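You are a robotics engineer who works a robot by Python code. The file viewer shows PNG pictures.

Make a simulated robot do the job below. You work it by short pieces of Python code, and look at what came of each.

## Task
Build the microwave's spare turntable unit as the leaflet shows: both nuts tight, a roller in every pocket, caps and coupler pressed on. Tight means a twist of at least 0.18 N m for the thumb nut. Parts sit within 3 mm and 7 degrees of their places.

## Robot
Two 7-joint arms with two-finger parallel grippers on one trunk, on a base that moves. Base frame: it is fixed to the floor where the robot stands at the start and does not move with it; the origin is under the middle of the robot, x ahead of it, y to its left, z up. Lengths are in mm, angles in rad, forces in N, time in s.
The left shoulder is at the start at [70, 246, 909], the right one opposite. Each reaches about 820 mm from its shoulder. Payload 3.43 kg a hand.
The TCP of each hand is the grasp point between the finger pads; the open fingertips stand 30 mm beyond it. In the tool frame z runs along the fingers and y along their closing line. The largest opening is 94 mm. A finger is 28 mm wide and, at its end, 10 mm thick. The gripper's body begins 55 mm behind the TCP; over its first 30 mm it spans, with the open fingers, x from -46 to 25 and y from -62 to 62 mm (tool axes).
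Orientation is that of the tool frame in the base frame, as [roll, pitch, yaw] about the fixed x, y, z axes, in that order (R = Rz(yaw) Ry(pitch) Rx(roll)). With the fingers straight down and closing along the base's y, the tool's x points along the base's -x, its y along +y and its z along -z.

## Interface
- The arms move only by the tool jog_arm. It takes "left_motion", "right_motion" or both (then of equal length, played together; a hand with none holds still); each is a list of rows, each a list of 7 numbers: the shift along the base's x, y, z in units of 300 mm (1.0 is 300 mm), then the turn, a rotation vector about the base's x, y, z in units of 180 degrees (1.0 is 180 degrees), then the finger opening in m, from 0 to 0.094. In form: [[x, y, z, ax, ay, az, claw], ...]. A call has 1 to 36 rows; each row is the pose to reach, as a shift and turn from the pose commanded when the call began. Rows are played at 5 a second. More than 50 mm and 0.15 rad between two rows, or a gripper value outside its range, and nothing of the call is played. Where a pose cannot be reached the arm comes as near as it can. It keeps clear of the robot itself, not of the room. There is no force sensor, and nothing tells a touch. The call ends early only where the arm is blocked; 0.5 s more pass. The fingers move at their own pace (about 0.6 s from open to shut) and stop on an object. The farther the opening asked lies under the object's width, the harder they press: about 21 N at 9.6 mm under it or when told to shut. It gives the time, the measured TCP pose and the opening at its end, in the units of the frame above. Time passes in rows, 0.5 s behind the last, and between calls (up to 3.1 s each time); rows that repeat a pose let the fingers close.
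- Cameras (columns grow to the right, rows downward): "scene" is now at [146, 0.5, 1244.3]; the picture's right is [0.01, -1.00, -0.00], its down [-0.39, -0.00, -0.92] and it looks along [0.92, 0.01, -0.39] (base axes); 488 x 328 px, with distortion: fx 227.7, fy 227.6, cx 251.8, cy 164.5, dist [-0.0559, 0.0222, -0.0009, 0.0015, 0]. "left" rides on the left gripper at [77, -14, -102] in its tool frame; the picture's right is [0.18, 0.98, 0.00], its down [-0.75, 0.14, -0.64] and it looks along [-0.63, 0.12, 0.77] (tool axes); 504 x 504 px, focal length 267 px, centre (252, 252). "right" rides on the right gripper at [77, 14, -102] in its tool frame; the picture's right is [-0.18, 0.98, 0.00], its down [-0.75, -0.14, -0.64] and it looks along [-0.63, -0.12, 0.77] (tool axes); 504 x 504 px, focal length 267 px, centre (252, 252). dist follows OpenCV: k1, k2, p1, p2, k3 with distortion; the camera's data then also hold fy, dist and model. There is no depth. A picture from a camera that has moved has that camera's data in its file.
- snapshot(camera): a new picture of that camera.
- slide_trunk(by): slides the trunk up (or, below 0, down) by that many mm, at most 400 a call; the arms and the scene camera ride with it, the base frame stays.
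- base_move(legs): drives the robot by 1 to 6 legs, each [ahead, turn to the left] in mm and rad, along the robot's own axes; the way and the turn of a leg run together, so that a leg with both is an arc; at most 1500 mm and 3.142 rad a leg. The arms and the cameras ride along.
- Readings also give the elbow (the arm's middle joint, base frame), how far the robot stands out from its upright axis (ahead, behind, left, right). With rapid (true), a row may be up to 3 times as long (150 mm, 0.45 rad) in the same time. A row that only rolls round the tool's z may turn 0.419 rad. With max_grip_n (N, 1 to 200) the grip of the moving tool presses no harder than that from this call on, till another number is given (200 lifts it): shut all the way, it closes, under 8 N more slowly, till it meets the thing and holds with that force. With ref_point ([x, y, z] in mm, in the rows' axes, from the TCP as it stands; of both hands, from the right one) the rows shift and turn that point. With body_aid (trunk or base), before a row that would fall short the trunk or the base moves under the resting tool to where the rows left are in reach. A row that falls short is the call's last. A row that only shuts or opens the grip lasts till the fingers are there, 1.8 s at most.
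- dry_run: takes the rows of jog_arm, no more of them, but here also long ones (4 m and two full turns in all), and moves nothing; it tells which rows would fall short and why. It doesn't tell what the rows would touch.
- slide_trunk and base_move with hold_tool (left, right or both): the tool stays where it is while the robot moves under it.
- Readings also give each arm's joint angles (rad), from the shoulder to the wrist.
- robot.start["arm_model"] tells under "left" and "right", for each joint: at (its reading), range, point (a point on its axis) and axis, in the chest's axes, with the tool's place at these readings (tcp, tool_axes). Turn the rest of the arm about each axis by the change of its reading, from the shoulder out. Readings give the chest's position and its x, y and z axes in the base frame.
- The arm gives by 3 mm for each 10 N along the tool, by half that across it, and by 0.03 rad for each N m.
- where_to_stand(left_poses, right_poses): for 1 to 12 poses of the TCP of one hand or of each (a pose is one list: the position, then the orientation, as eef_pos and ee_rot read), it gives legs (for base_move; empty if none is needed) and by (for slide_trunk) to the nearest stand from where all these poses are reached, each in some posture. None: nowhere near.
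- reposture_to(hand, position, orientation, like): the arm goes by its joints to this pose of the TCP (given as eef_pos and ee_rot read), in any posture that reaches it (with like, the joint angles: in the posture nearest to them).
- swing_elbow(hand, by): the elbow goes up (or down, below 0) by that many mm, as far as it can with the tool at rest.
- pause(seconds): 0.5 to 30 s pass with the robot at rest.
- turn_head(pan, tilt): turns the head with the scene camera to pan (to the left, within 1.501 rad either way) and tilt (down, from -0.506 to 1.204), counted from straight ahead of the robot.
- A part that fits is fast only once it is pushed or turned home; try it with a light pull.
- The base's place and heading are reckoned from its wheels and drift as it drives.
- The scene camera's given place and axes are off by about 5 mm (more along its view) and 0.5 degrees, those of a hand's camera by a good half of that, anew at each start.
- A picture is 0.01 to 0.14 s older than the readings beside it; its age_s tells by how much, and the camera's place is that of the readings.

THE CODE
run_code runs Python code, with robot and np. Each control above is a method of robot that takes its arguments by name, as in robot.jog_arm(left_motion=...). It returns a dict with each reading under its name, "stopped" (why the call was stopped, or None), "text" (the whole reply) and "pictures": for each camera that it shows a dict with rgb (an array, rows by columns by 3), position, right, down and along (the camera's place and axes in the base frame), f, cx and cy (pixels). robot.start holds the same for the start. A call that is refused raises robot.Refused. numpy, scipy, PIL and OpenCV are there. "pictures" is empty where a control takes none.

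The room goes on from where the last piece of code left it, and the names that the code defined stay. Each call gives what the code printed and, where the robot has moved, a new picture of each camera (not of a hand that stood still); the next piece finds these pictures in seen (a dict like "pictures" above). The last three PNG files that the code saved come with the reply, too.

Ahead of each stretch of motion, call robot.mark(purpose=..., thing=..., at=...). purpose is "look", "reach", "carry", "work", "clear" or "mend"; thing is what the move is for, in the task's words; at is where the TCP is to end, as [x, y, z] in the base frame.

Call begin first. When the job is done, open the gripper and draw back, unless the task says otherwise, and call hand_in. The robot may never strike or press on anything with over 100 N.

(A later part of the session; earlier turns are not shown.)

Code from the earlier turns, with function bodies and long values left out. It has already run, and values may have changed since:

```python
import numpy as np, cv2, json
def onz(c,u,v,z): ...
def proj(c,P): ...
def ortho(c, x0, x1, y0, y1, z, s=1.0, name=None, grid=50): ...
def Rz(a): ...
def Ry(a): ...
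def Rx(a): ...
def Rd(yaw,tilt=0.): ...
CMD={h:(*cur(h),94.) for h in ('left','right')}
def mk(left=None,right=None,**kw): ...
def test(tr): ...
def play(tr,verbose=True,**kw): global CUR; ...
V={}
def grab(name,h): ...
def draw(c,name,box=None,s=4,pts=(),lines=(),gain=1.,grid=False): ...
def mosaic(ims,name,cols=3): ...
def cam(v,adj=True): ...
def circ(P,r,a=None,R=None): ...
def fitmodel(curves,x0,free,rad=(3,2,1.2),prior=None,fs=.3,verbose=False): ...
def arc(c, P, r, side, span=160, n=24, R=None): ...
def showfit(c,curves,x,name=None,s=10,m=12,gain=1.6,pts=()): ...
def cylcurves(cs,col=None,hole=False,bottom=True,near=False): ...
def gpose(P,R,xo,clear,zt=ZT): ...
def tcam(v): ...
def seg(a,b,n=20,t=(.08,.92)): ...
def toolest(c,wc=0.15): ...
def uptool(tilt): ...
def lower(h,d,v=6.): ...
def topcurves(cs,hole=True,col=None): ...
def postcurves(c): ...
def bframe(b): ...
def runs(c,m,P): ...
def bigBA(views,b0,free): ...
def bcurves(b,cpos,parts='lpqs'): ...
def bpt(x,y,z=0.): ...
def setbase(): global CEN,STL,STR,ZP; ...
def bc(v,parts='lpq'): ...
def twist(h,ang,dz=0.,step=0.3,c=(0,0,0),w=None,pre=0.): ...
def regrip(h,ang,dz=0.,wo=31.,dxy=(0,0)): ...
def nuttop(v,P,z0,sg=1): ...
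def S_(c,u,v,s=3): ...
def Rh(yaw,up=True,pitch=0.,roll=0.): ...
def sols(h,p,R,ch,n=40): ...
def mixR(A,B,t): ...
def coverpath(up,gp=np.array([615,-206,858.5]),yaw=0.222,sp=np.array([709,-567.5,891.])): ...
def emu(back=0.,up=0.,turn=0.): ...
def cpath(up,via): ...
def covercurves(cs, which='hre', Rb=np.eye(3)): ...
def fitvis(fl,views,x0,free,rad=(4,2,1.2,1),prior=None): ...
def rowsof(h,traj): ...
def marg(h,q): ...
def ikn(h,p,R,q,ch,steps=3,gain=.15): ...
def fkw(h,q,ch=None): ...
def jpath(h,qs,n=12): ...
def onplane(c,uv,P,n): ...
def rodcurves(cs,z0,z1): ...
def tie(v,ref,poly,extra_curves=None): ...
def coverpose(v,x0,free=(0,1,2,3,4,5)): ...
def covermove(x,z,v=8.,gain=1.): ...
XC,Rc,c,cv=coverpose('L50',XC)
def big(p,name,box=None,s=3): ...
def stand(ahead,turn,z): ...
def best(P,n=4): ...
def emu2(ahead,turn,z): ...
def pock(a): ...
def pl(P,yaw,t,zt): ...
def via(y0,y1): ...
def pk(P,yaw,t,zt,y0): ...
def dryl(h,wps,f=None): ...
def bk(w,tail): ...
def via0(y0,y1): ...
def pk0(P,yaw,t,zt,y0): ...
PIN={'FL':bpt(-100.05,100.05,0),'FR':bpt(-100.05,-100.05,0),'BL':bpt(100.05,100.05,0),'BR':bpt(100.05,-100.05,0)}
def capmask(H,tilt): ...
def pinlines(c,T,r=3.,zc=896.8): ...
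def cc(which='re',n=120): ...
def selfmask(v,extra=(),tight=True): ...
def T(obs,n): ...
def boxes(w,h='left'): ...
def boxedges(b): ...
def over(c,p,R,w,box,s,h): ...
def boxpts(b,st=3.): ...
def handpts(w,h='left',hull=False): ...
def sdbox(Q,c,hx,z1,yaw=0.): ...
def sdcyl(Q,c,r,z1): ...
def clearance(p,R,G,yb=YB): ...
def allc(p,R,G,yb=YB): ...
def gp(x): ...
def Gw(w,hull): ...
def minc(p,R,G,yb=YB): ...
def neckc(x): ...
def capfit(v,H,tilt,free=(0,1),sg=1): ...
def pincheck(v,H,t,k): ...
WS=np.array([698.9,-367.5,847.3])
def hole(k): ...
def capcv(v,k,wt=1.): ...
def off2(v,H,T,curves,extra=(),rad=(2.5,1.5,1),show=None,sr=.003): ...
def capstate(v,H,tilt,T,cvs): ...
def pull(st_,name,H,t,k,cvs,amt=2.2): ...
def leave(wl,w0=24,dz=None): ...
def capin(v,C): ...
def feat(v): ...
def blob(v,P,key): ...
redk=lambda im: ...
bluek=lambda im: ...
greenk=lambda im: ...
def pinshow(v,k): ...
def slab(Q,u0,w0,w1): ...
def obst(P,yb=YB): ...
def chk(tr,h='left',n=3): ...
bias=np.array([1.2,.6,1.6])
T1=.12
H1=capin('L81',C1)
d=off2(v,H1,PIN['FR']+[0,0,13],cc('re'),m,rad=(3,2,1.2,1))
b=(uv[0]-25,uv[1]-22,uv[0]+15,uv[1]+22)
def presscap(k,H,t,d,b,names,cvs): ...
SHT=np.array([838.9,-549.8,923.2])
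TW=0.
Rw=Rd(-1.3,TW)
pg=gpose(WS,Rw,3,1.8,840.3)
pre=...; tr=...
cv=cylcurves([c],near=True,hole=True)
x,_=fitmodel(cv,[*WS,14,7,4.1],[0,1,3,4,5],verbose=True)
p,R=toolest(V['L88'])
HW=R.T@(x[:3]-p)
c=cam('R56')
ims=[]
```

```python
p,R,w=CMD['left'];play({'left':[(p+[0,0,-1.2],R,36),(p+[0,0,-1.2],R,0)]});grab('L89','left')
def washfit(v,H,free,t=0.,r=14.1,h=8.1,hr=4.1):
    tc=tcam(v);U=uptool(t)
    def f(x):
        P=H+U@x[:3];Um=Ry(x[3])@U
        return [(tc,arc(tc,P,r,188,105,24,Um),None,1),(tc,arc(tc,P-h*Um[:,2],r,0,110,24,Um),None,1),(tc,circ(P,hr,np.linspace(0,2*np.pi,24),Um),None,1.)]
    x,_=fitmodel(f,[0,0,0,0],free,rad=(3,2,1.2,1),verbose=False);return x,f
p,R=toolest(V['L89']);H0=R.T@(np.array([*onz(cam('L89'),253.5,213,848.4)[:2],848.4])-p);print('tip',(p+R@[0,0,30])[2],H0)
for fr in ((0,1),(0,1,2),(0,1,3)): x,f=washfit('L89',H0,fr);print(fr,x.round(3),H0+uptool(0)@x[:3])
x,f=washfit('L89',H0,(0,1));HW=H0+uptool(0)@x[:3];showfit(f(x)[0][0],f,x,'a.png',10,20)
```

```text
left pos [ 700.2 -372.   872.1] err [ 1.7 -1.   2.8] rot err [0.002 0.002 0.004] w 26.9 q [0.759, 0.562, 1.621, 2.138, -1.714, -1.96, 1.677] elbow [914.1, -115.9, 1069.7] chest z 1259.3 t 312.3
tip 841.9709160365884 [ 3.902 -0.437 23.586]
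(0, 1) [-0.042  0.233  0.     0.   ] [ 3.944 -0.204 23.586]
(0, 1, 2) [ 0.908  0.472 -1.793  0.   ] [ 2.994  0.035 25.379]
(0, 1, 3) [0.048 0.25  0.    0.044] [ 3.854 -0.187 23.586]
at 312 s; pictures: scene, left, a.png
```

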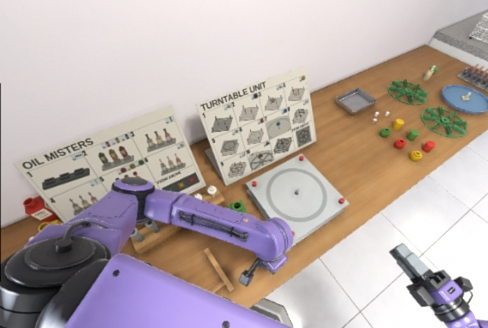

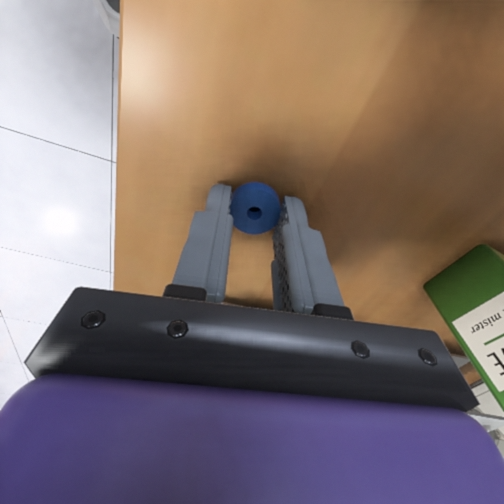

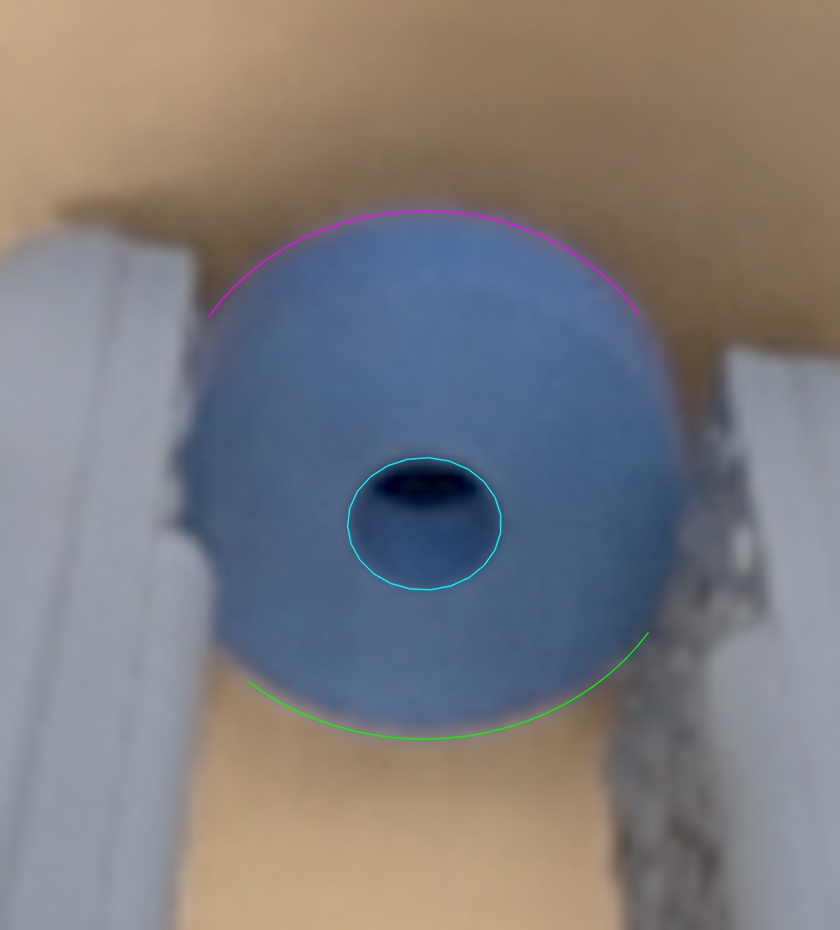

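```python
HW=np.array([3.6,-.1,24.2]);bias=np.array([1.4,.5,2.1]);p,R,w=CMD['left']
ph=SHT+[0,0,8+10]-Rw@HW-bias
tr=mk(left=[(p+[0,2,40],R,0,30),(p+[15,-25,108],R,0),(ph+[-25,30,18],Rw,0),(ph,Rw,0,22)]);t_=test(tr);print(t_,chk(tr),[x_[0].round().tolist() for x_ in tr['left']]);assert 'every' in t_[1]
```

```text
(11, 'every row is in reach') [((81.6, 'body', 'green'), 0), ((84.4, 'body', 'green'), 1), ((91.9, 'finger', 'green'), 5)] [[699.0, -371.0, 879.0], [700.0, -372.0, 899.0], [704.0, -380.0, 933.0], [716.0, -398.0, 963.0], [736.0, -425.0, 977.0], [762.0, -458.0, 979.0], [788.0, -492.0, 980.0], [810.0, -519.0, 978.0], [826.0, -539.0, 972.0], [835.0, -549.0, 966.0], [839.0, -554.0, 963.0]]
at 312 s; pictures: scene
```

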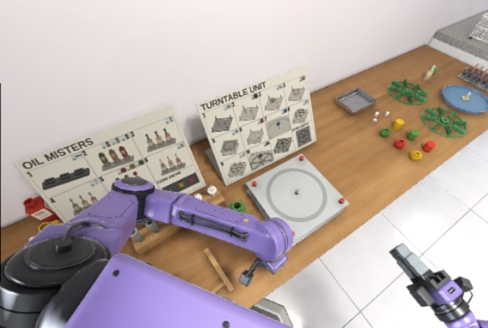

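```python
robot.mark(purpose='carry',thing='blue washer',at=[float(x) for x in ph-[0,0,36]])
play(tr);grab('L90','left');grab('R57','right');v='L90'
def wmask(H): return np.vstack([circ(H,15),circ(H+[0,0,8],15)])
def allcaps(v): return sum([capcv(v,k) for k in PIN],[])
d=off2(v,HW,SHT+[0,0,8],cc('re')+allcaps(v),[wmask(HW)],rad=(3,2,1.2,1),show='b.png');print(washfit(v,HW,(0,1))[0])
def shaftlines(c,T=None):
    T=SHT if T is None else T
    return [proj(c,circ(T-[0,0,1.2],3.5)),proj(c,circ(T,2.3)),proj(c,arc(c,np.array([T[0],T[1],897]),3.5,0,180)),proj(c,circ(XC[:3],6))]
def sidecheck(vl,vr,extra):
    c=cam(vl);V[vr]['adj']=V['R53']['adj'];r_=cam(vr);uv=proj(r_,np.array([SHT]*2))[0];b=(uv[0]-24,uv[1]-20,uv[0]+24,uv[1]+20);uv=proj(c,np.array([SHT]*2))[0];b2=(uv[0]-22,uv[1]-36,uv[0]+22,uv[1]+10)
    mosaic([draw(c,None,b2,15,gain=1.3),draw(c,None,b2,15,gain=1.3,lines=shaftlines(c)),draw(r_,None,b,15,gain=1.3),draw(r_,None,b,15,gain=1.3,lines=shaftlines(r_)+[proj(r_,e) for e in extra])],'a.png',2)
p,R=V[v]['adj'];Pw=p+R@HW;sidecheck(v,'R57',[circ(Pw-[0,0,8],14.1)])
```

```text
left pos [ 839.5 -554.1  967.2] err [ 0.9 -0.4  3.9] rot err [0.002 0.002 0.004] w 26.9 q [1.059, 0.251, 1.923, 1.447, -1.372, -2.1, 1.281] elbow [909.4, -227.1, 1126.7] chest z 1259.5 t 315.0
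rms 0.243 med 0.144
L90 track [ 0.19  0.54 -0.88 -2.98 -0.22  4.37] 439 adj-cmd [1.04 0.09 2.92] to go [  0.46   0.44 -10.82]
[-0.236 -0.092  0.     0.   ]
at 315 s; pictures: scene, left, b.png, a.png
```

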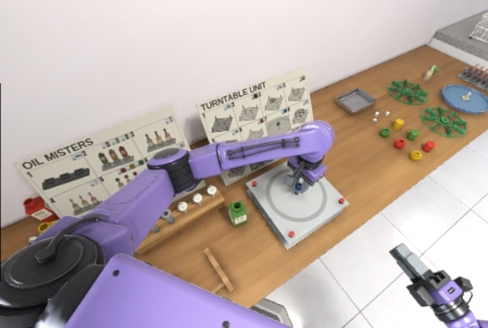

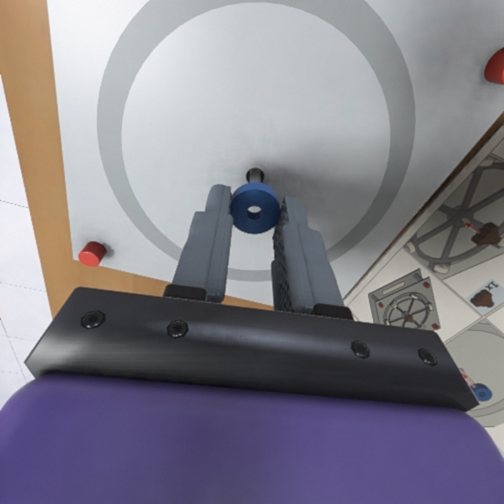

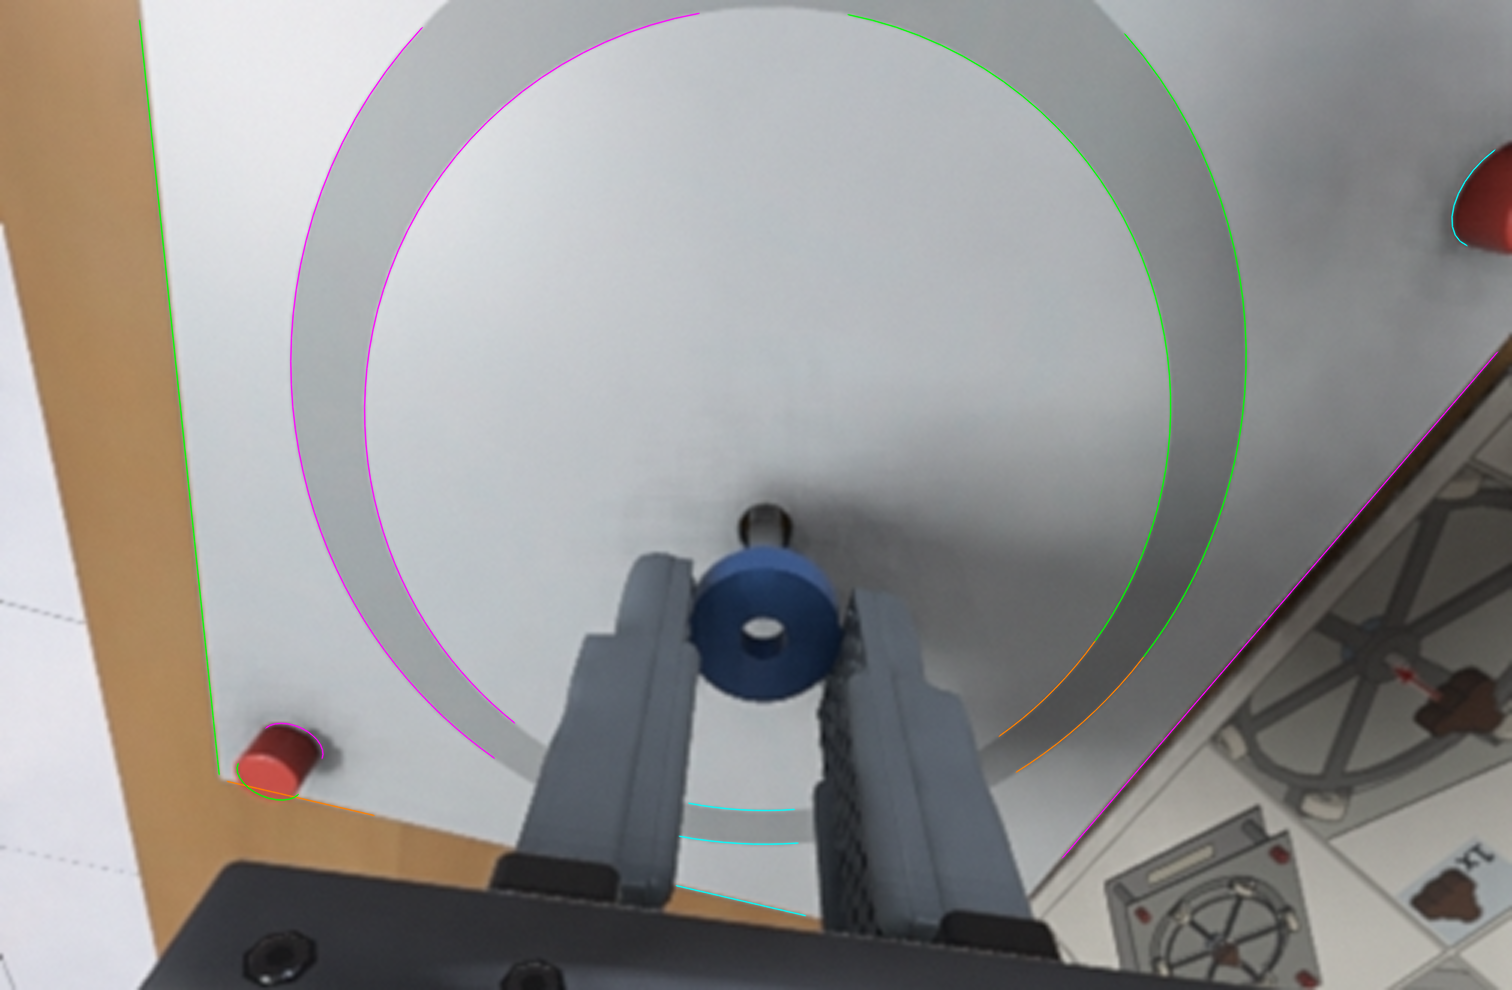

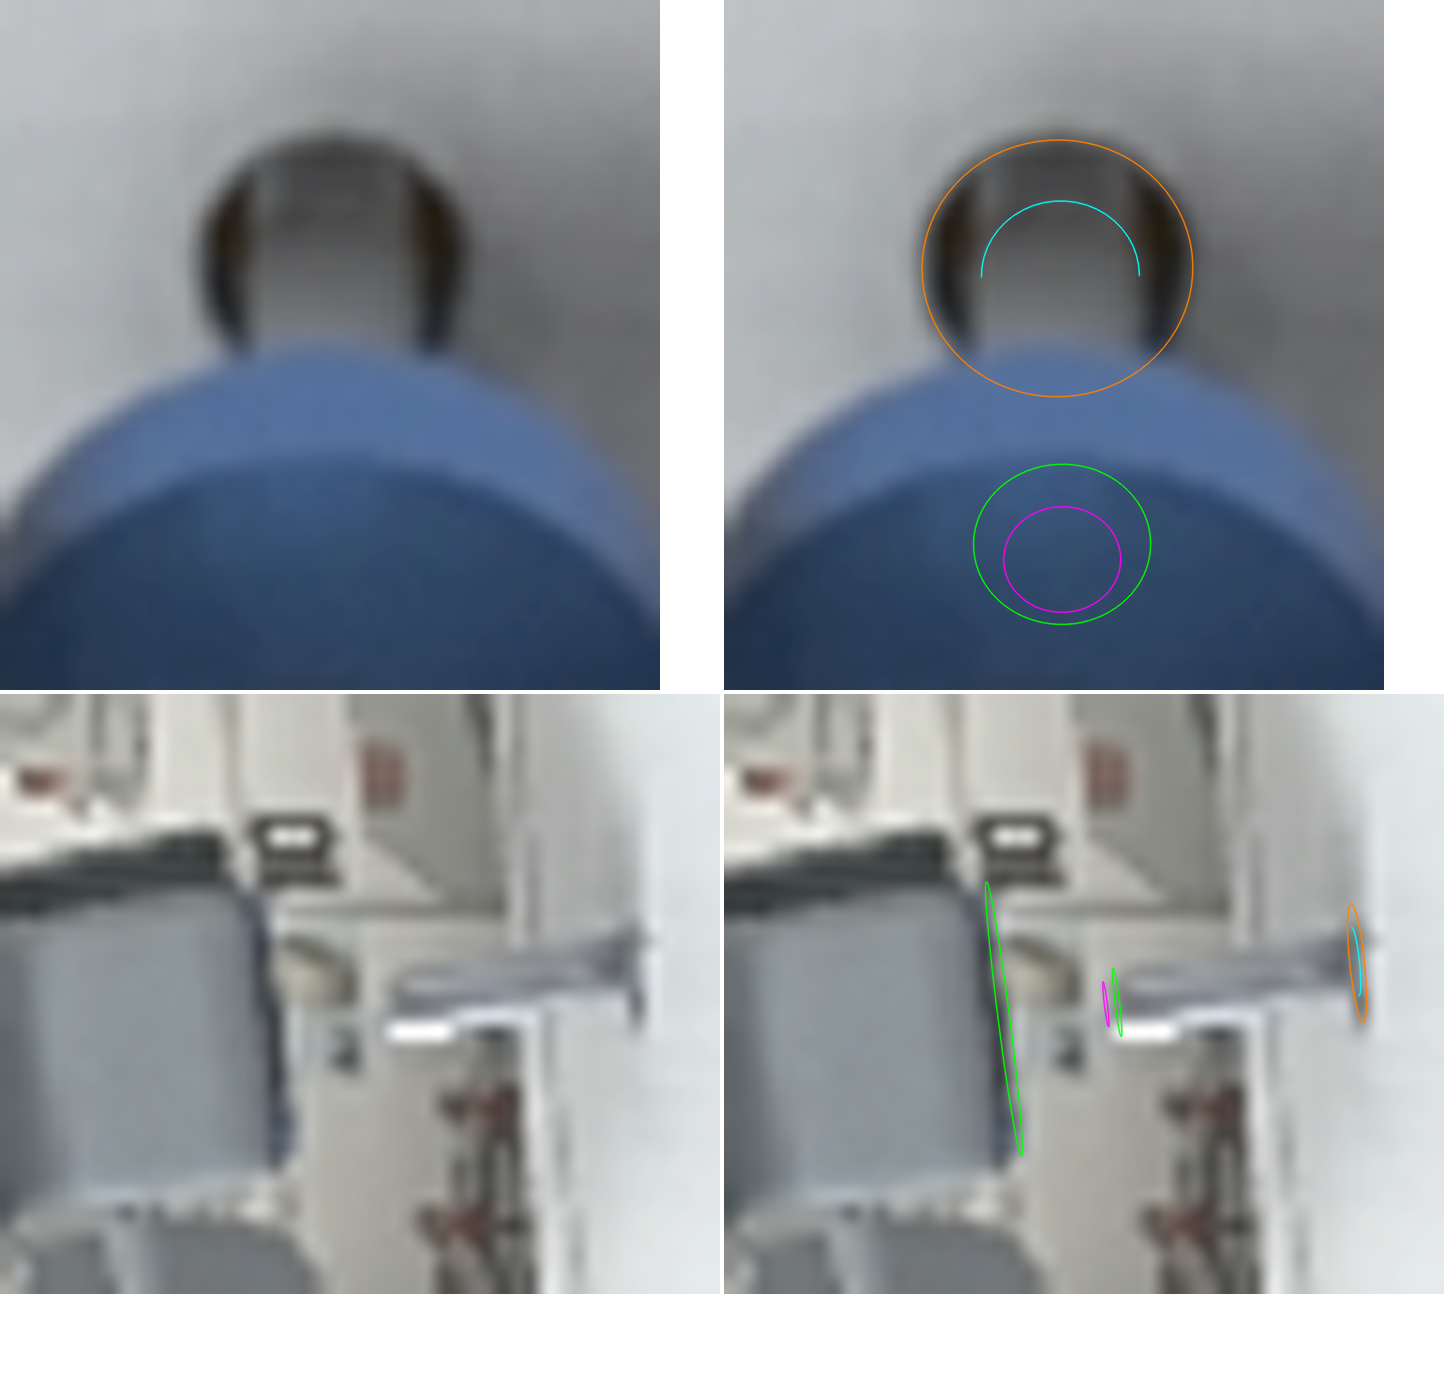

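```python
HW=np.array([3.95,-.15,23.8]);d=off2(v,HW,SHT+[0,0,8],cc('re')+allcaps(v),[wmask(HW)],rad=(3,2,1.2,1))
play(lower('left',np.array([d[0]*.8,d[1]*.8,d[2]+2.5]),v=7));grab('L91','left');v='L91'
d=off2(v,HW,SHT+[0,0,8],cc('re')+allcaps(v),[wmask(HW)],rad=(3,2,1.2,1))
```

```text
L90 track [ 0.19  0.54 -0.88 -2.98 -0.22  4.37] 439 adj-cmd [1.04 0.09 2.92] to go [  0.61   0.11 -11.22]
left pos [ 840.5 -553.9  957.4] err [ 1.5 -0.2  2.8] rot err [0.002 0.002 0.004] w 26.9 q [1.049, 0.25, 1.916, 1.435, -1.396, -2.073, 1.258] elbow [909.3, -226.5, 1124.7] chest z 1259.5 t 315.9
L91 track [ 0.53 -0.25 -0.11 -1.1   3.14  3.87] 400 adj-cmd [ 1.8  -0.64  2.8 ] to go [-0.6  0.7 -2.4]
at 316 s; pictures: scene, left
```

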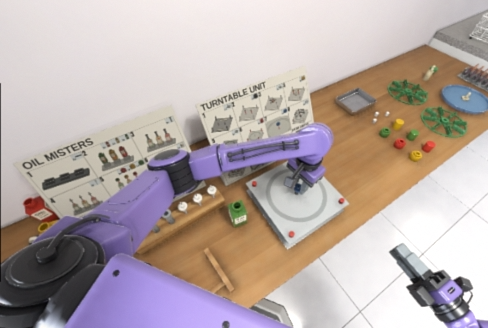

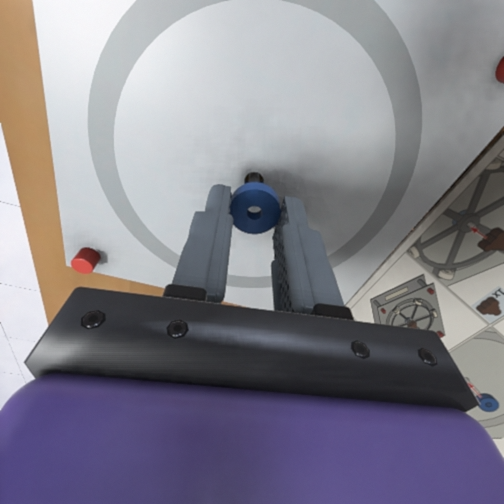

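```python
def lag(v): return (toolest(V[v])[0]-V[v]['cmd'][0])[2]
b0=lag('L91');p,R,w=CMD['left'];dd=np.array([d[0],d[1],0])*.85
play(mk(left=[(p+dd+[0,0,-1.2],R,0,1.3),(p+dd+[0,0,-8],R,0,3.5)],blend=0,ease=False));grab('L92','left');v='L92'
d=off2(v,HW,[*SHT[:2],897+8],cc('re')+allcaps(v),[wmask(HW)],rad=(3,2,1.2,1));s_=(V[v]['adj'][0]-V[v]['cmd'][0])[2];print(b0,s_,washfit(v,HW,(0,1))[0])
if s_<4.6:
    p,R,w=CMD['left'];play(mk(left=[(p+[0,0,d[2]+4],R,0,8),(p+[0,0,d[2]-.8],R,0,3)],blend=0,ease=False));grab('L93','left');grab('R58','right');v='L93'
    d=off2(v,HW,[*SHT[:2],897+8],cc('re')+allcaps(v),[wmask(HW)],rad=(3,2,1.2,1));print(washfit(v,HW,(0,1))[0])
draw(V[v],'a.png',(200,160,310,260),8,gain=1.3)
```

```text
left pos [ 839.4 -553.1  948.4] err [ 0.9 -0.   1.8] rot err [0.002 0.002 0.004] w 26.9 q [1.019, 0.244, 1.93, 1.429, -1.431, -2.068, 1.244] elbow [903.2, -223.4, 1118.3] chest z 1258.8 t 317.0
L92 track [ 0.74 -0.33  0.28 -0.59  1.75  1.62] 364 adj-cmd [ 1.54 -0.37  1.91] to go [  0.12  -0.17 -19.7 ]
2.9180288321836088 1.9103209132797474 [ 0.117 -0.016  0.     0.   ]
left pos [ 840.3 -552.2  929.3] err [1.8 0.9 3.2] rot err [0.001 0.002 0.005] w 26.9 q [0.998, 0.241, 1.911, 1.401, -1.48, -2.009, 1.201] elbow [900.5, -222.8, 1114.9] chest z 1258.9 t 318.1
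L93 track [ 0.29 -0.32 -0.49 -0.48  0.47  0.19] 299 adj-cmd [1.83 0.28 2.65] to go [-0.17 -0.79  0.07]
[ 0.231 -0.108  0.     0.   ]
at 318 s; pictures: scene, left, a.png
```

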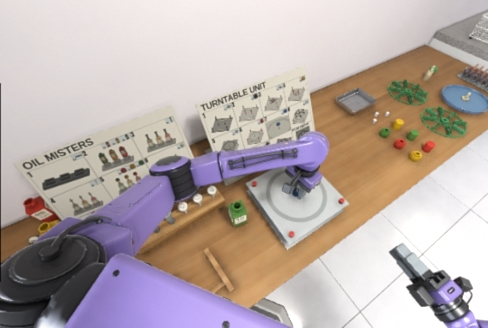

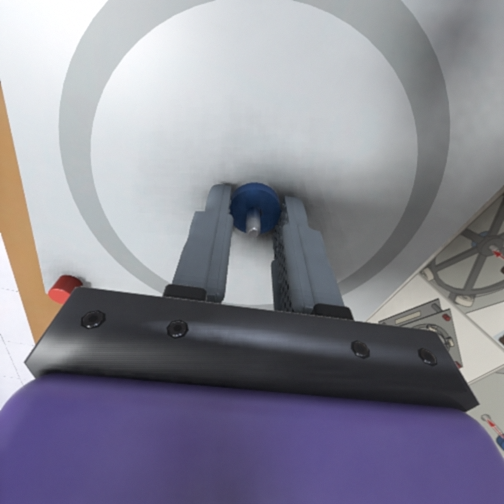

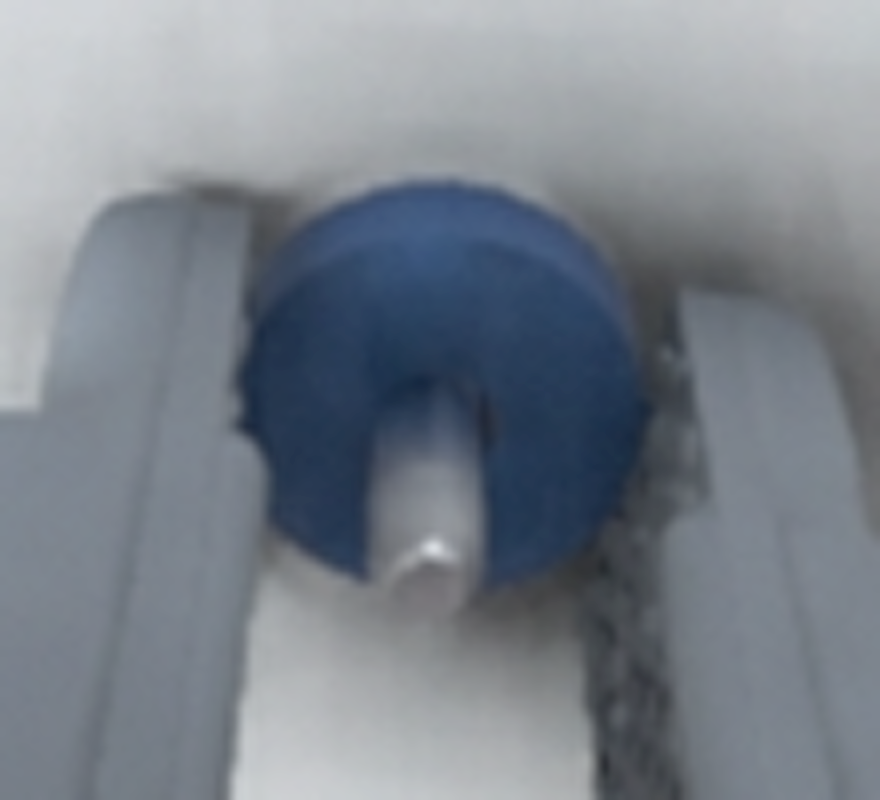

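```python
RG=np.array([711,291.]);yr=.52
for mid in (((985,50,1030),(905,225,1000)),((990,50,1015),(920,230,985)),((995,70,1020),(935,250,985))):
    pre,tr=leave(lambda ps,R:[(ps+[0,0,42],R,40,25),((930,-330,1045),Rd(-.85,0),36),((995,-130,1045),Rd(-.4,0),34),(mid[0],Rd(.0,0),32),(mid[1],Rd(.3,0),30),((*(RG+48*np.array([np.cos(yr),np.sin(yr)])),965),Rd(yr,0),28)],w0=36,dz=.6)
    print(test({'left':pre['left']+tr['left']}),chk(tr))
```

```text
(28, 'left hand would fall short: row 20, 21, 22, 23, 24, 25, 26, 27, 28 (row 20: joint 2 at its end (1 is at the shoulder); short by 22.0 mm and 0.035 rad; another posture of the arm reaches the last pose; with body_aid the robot looks for a place from which the rows are in reach)') [((54.3, 'finger', 'pumps'), 6), ((54.6, 'finger', 'pumps'), 16), ((55.0, 'finger', 'pumps'), 7)]
(28, 'every row is in reach') [((44.4, 'finger', 'yel'), 18), ((45.5, 'finger', 'pumps'), 16), ((48.3, 'finger', 'yel'), 19)]
(29, 'every row is in reach') [((35.1, 'finger', 'yel'), 20), ((35.9, 'finger', 'yel'), 19), ((43.8, 'finger', 'leaf'), 17)]
at 318 s; pictures: scene
```

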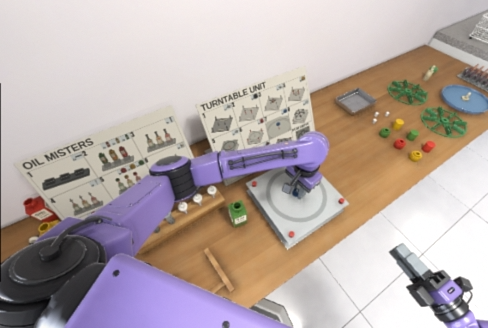

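```python
robot.mark(purpose='clear',thing='blue washer',at=[float(x) for x in tr['left'][2][0]]);play(pre,verbose=False)
robot.mark(purpose='reach',thing='roller ring',at=[753.,315.,873.]);play(tr);grab('L94','left');grab('R59','right');grab('S16','scene')
draw(V['L94'],'a.png',(0,0,504,330),3.6,gain=1.7);ortho(cam('L94'),600,830,175,410,848,5,'b.png',grid=20)
```

```text
left pos [754.5 315.4 967.1] err [1.8 0.5 2.1] rot err [-0.002 -0.002 -0.001] w 27.7 q [0.562, 2.562, 0.766, 1.906, 0.063, -0.527, -0.716] elbow [720.6, 146.4, 1445.0] chest z 1258.4 t 325.0
at 325 s; pictures: scene, left, a.png, b.png
```

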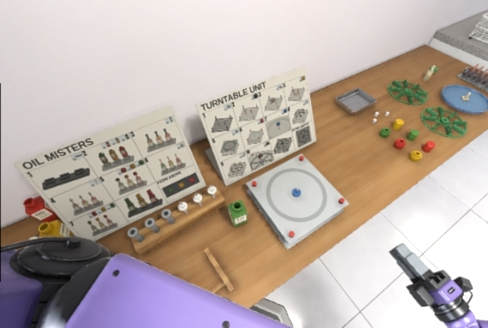

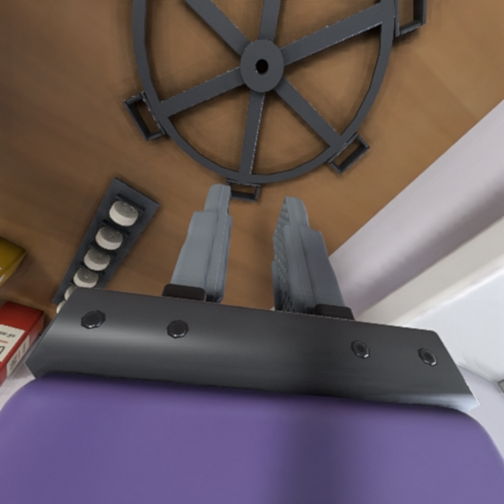

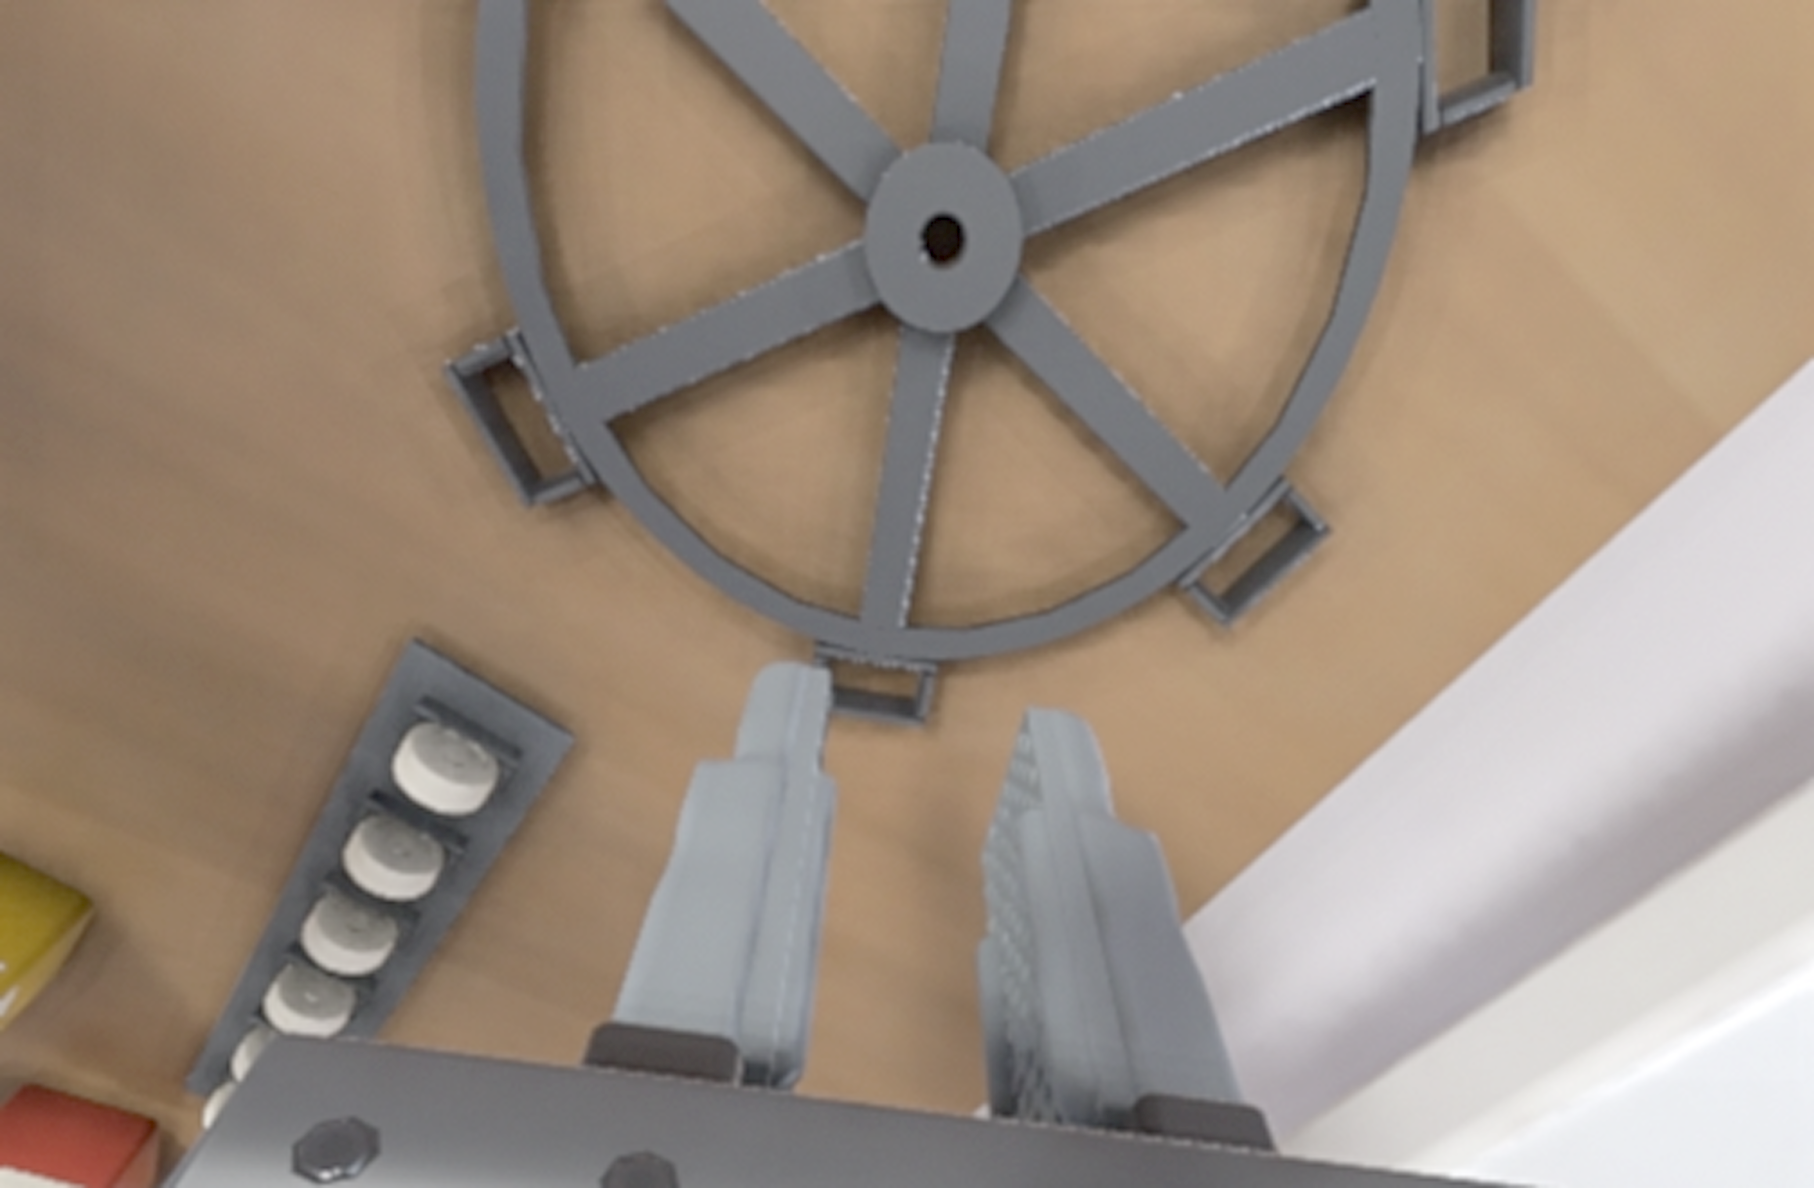

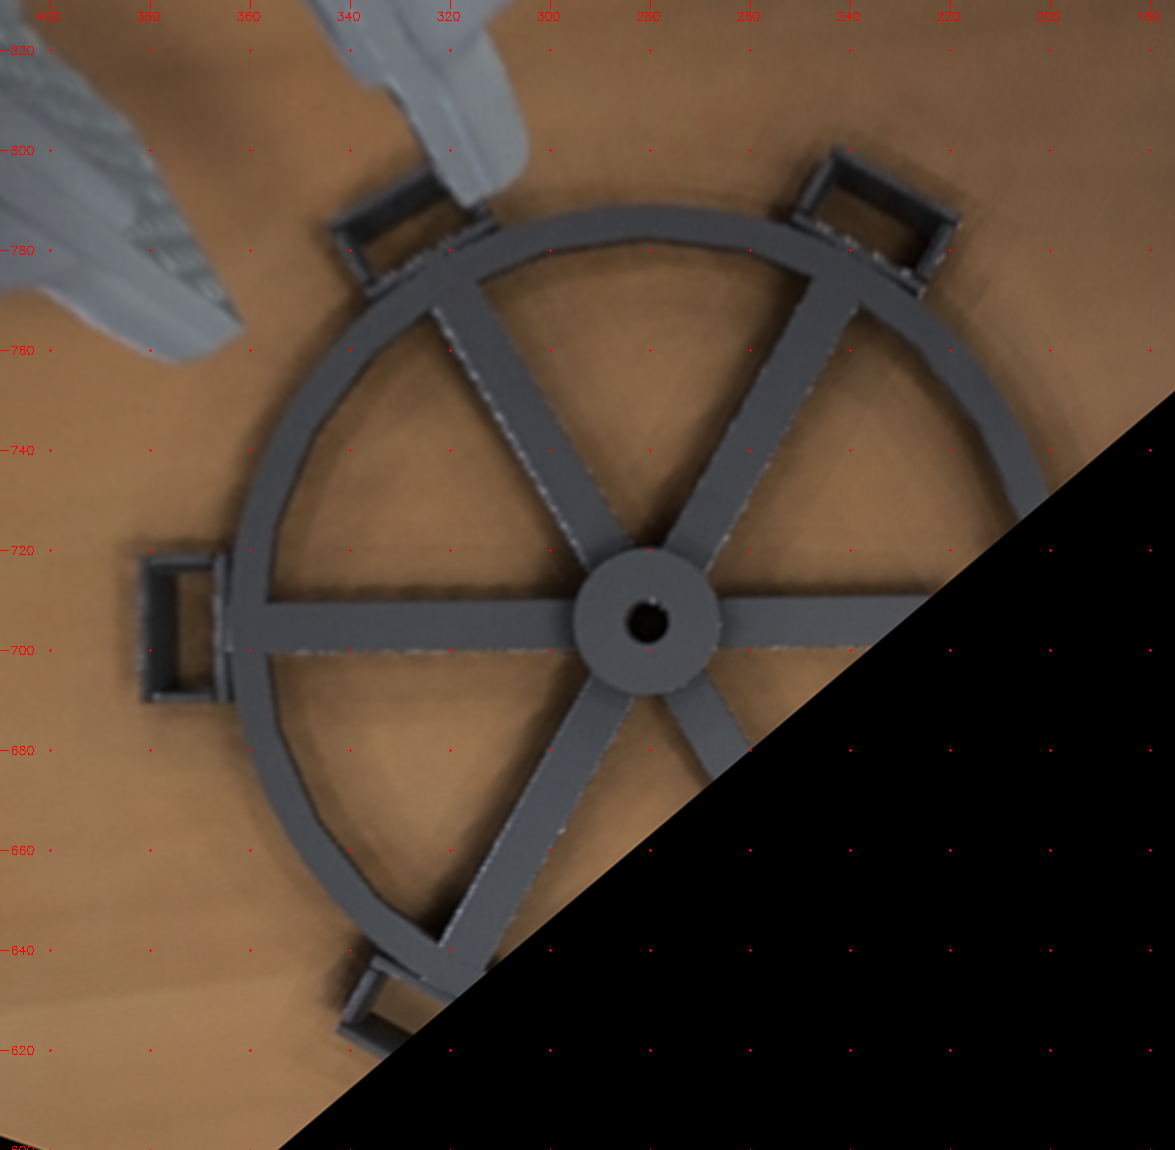

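```python
# x: cx,cy,z0(bottom),yaw,pitch,roll, 6 h_spoke,7 half spoke,8 r_in,9 r_out,10 h_hub,11 r_hub,12 r_hole,13 h_pocket,14 pocket centre r,15 outer half len,16 outer half wid,17 wall
def ringcurves(x,Rb=np.eye(3),parts='srhp'):
    R=Rb@Rz(x[3])@Ry(x[4])@Rx(x[5]);P=np.array(x[:3]);W=lambda a:P+np.array(a,float)@R.T;L=[]
    for k in range(6):
        A=Rz(k*np.pi/3)
        if 's' in parts:
            for s in (-1,1): L.append((seg(W(A@[19,s*x[7],x[6]]),W(A@[73,s*x[7],x[6]]),16,(0,1)),1.))
        if 'r' in parts:
            L.append((circ(W([0,0,x[6]]),x[8],k*np.pi/3+np.radians(np.linspace(8,52,16)),R),.5));L.append((circ(W([0,0,x[6]]),x[9],k*np.pi/3+np.radians(np.linspace(13,47,14)),R),.5))
        if 'p' in parts:
            r0,r1,hl=x[14]-x[16],x[14]+x[16],x[15]
            for a_,b_ in (((r0+3,-hl),(r1,-hl)),((r1,-hl),(r1,hl)),((r1,hl),(r0+3,hl))): L.append((seg(W(A@[*a_,x[13]]),W(A@[*b_,x[13]]),9),.7))
    if 'h' in parts: L+=[(circ(W([0,0,x[10]]),x[11],np.linspace(0,2*np.pi,48),R),1.),(circ(W([0,0,x[10]]),x[12],np.linspace(0,2*np.pi,24),R),1.5)]
    return L
XR=np.array([705.5,280.7,840.3,np.radians(30.4),0,0,5,5,76,83,10,14,4.1,8,92,14.8,9,2.])
c=cam('L94');vw=[(c,selfmask('L94'))]
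XR,cv=fitvis(ringcurves,vw,XR,[0,1,3,7,8,9,11,12,14,15,16]);print(XR.round(2),np.degrees(XR[3]))
yr=XR[3];Rr=Rd(yr,0);RS_=42.;pg=np.array([*(XR[:2]+RS_*np.array([np.cos(yr),np.sin(yr)])),840.3+1.5+30])
tr=mk(left=[(pg+[0,0,25]-bias,Rr,24,25)]);print(test(tr),dryl('left',[(pg+[0,0,25],Rr),(pg-bias,Rr)]))
draw(c,'a.png',(110,0,440,220),5,gain=1.7,lines=[proj(a_,b_) for a_,b_,_,_ in cv(XR)])
```

```text
rms 0.261 med 0.095
[   705.36    280.42    840.3       0.53      0.        0.        5.        5.19     77.96     85.07     10.       14.47      4.34      8.    34407.57
   5061.85 -34307.75      2.  ] 30.614561734771353
(5, 'every row is in reach') every row is in reach
at 325 s; pictures: scene, a.png
```

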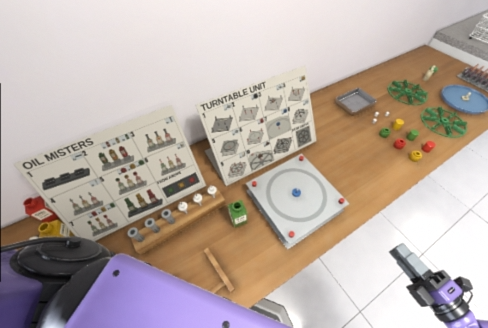

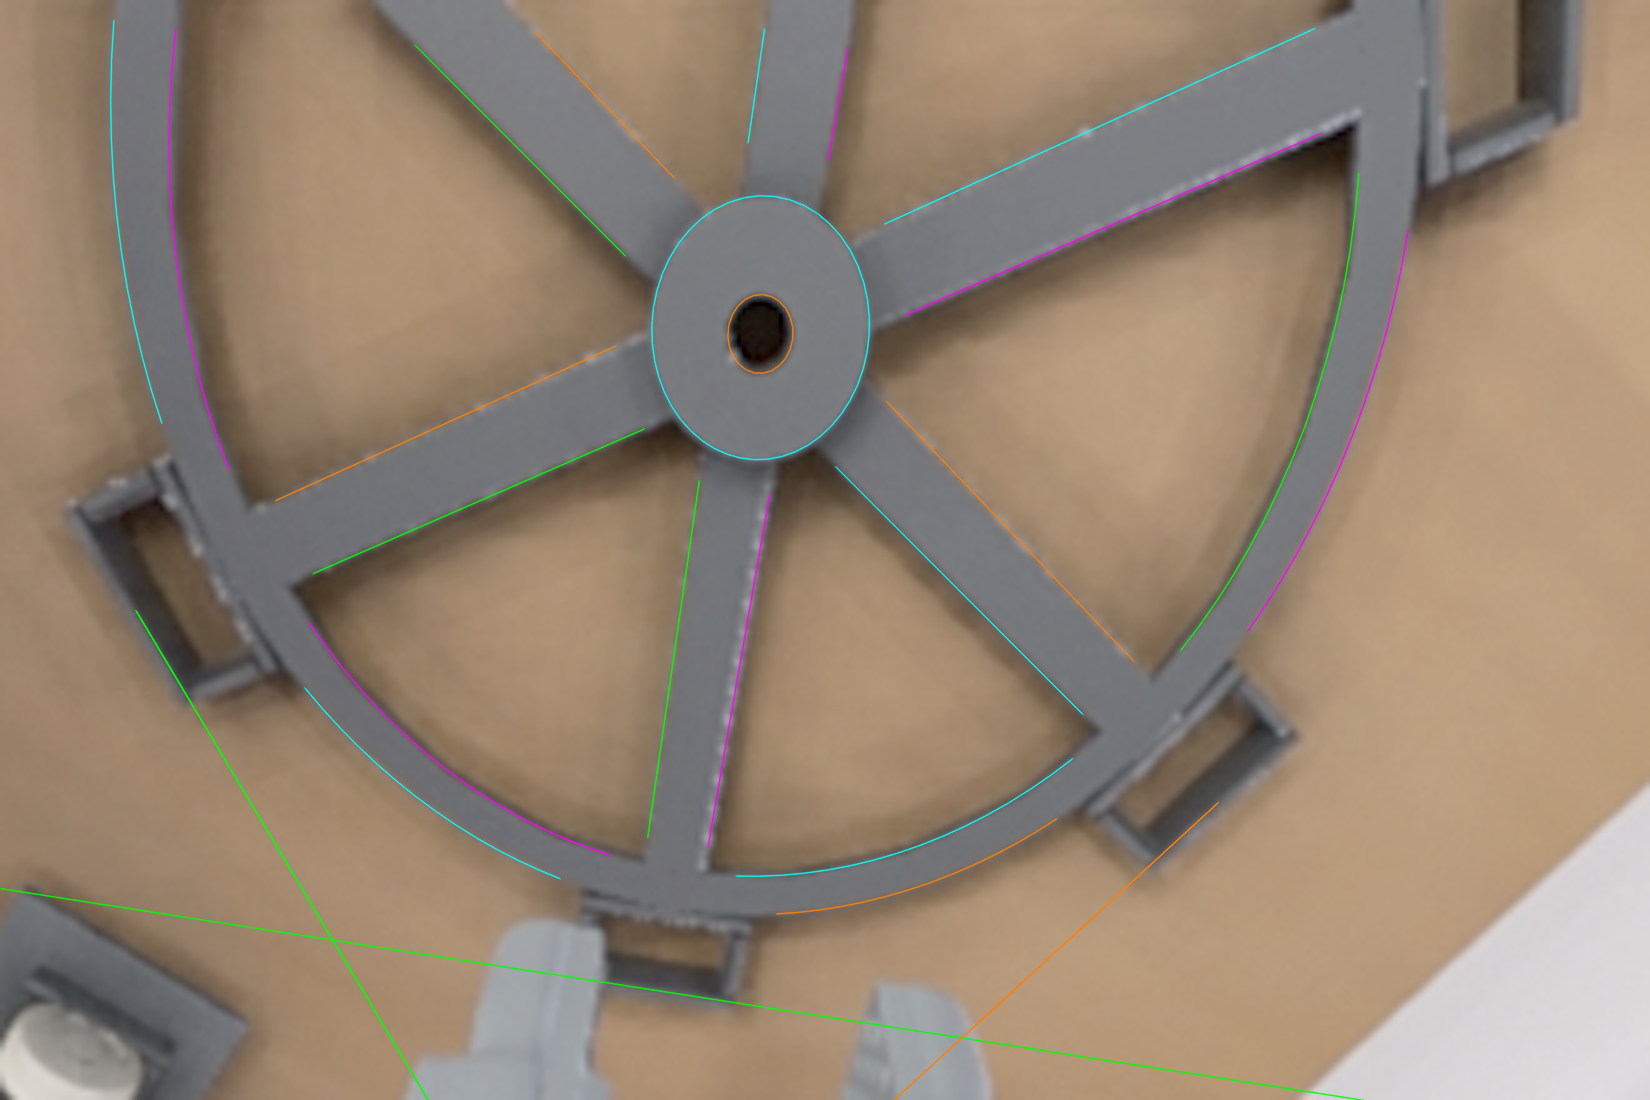

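```python
XR[14:17]=[92,14.8,9]
play(tr);grab('L95','left')
vw=[(cam(v),selfmask(v)) for v in ('L94','L95')]
fl=lambda x:ringcurves(x,parts='srh')
x0=XR.copy();x0[6:13]=[11,5,75.8,82.7,16,14.05,4.2]
x,cv=fitvis(fl,vw,x0,[0,1,3,6,7,8,9,10,11,12],rad=(7,4,2,1.2,1));print(x.round(2),np.degrees(x[3]));XR=x
c=vw[1][0];draw(c,'a.png',(0,0,504,330),3.5,gain=1.7,lines=[proj(a_,b_) for a_,b_,_,_ in cv(x) if a_ is c])
```

```text
left pos [741.7 301.7 897.5] err [1.6 0.4 2.8] rot err [-0.003  0.003  0.003] w 23.9 q [0.735, 2.429, 0.62, 1.869, 0.101, -0.349, -0.836] elbow [728.7, 174.7, 1399.4] chest z 1259.7 t 326.7
rms 0.405 med 0.214
[705.12 279.51 840.3    0.53   0.     0.    14.96   4.87  73.64  80.95  20.53  13.74   4.22   8.    92.    14.8    9.     2.  ] 30.601934219160082
at 327 s; pictures: scene, left, a.png
```

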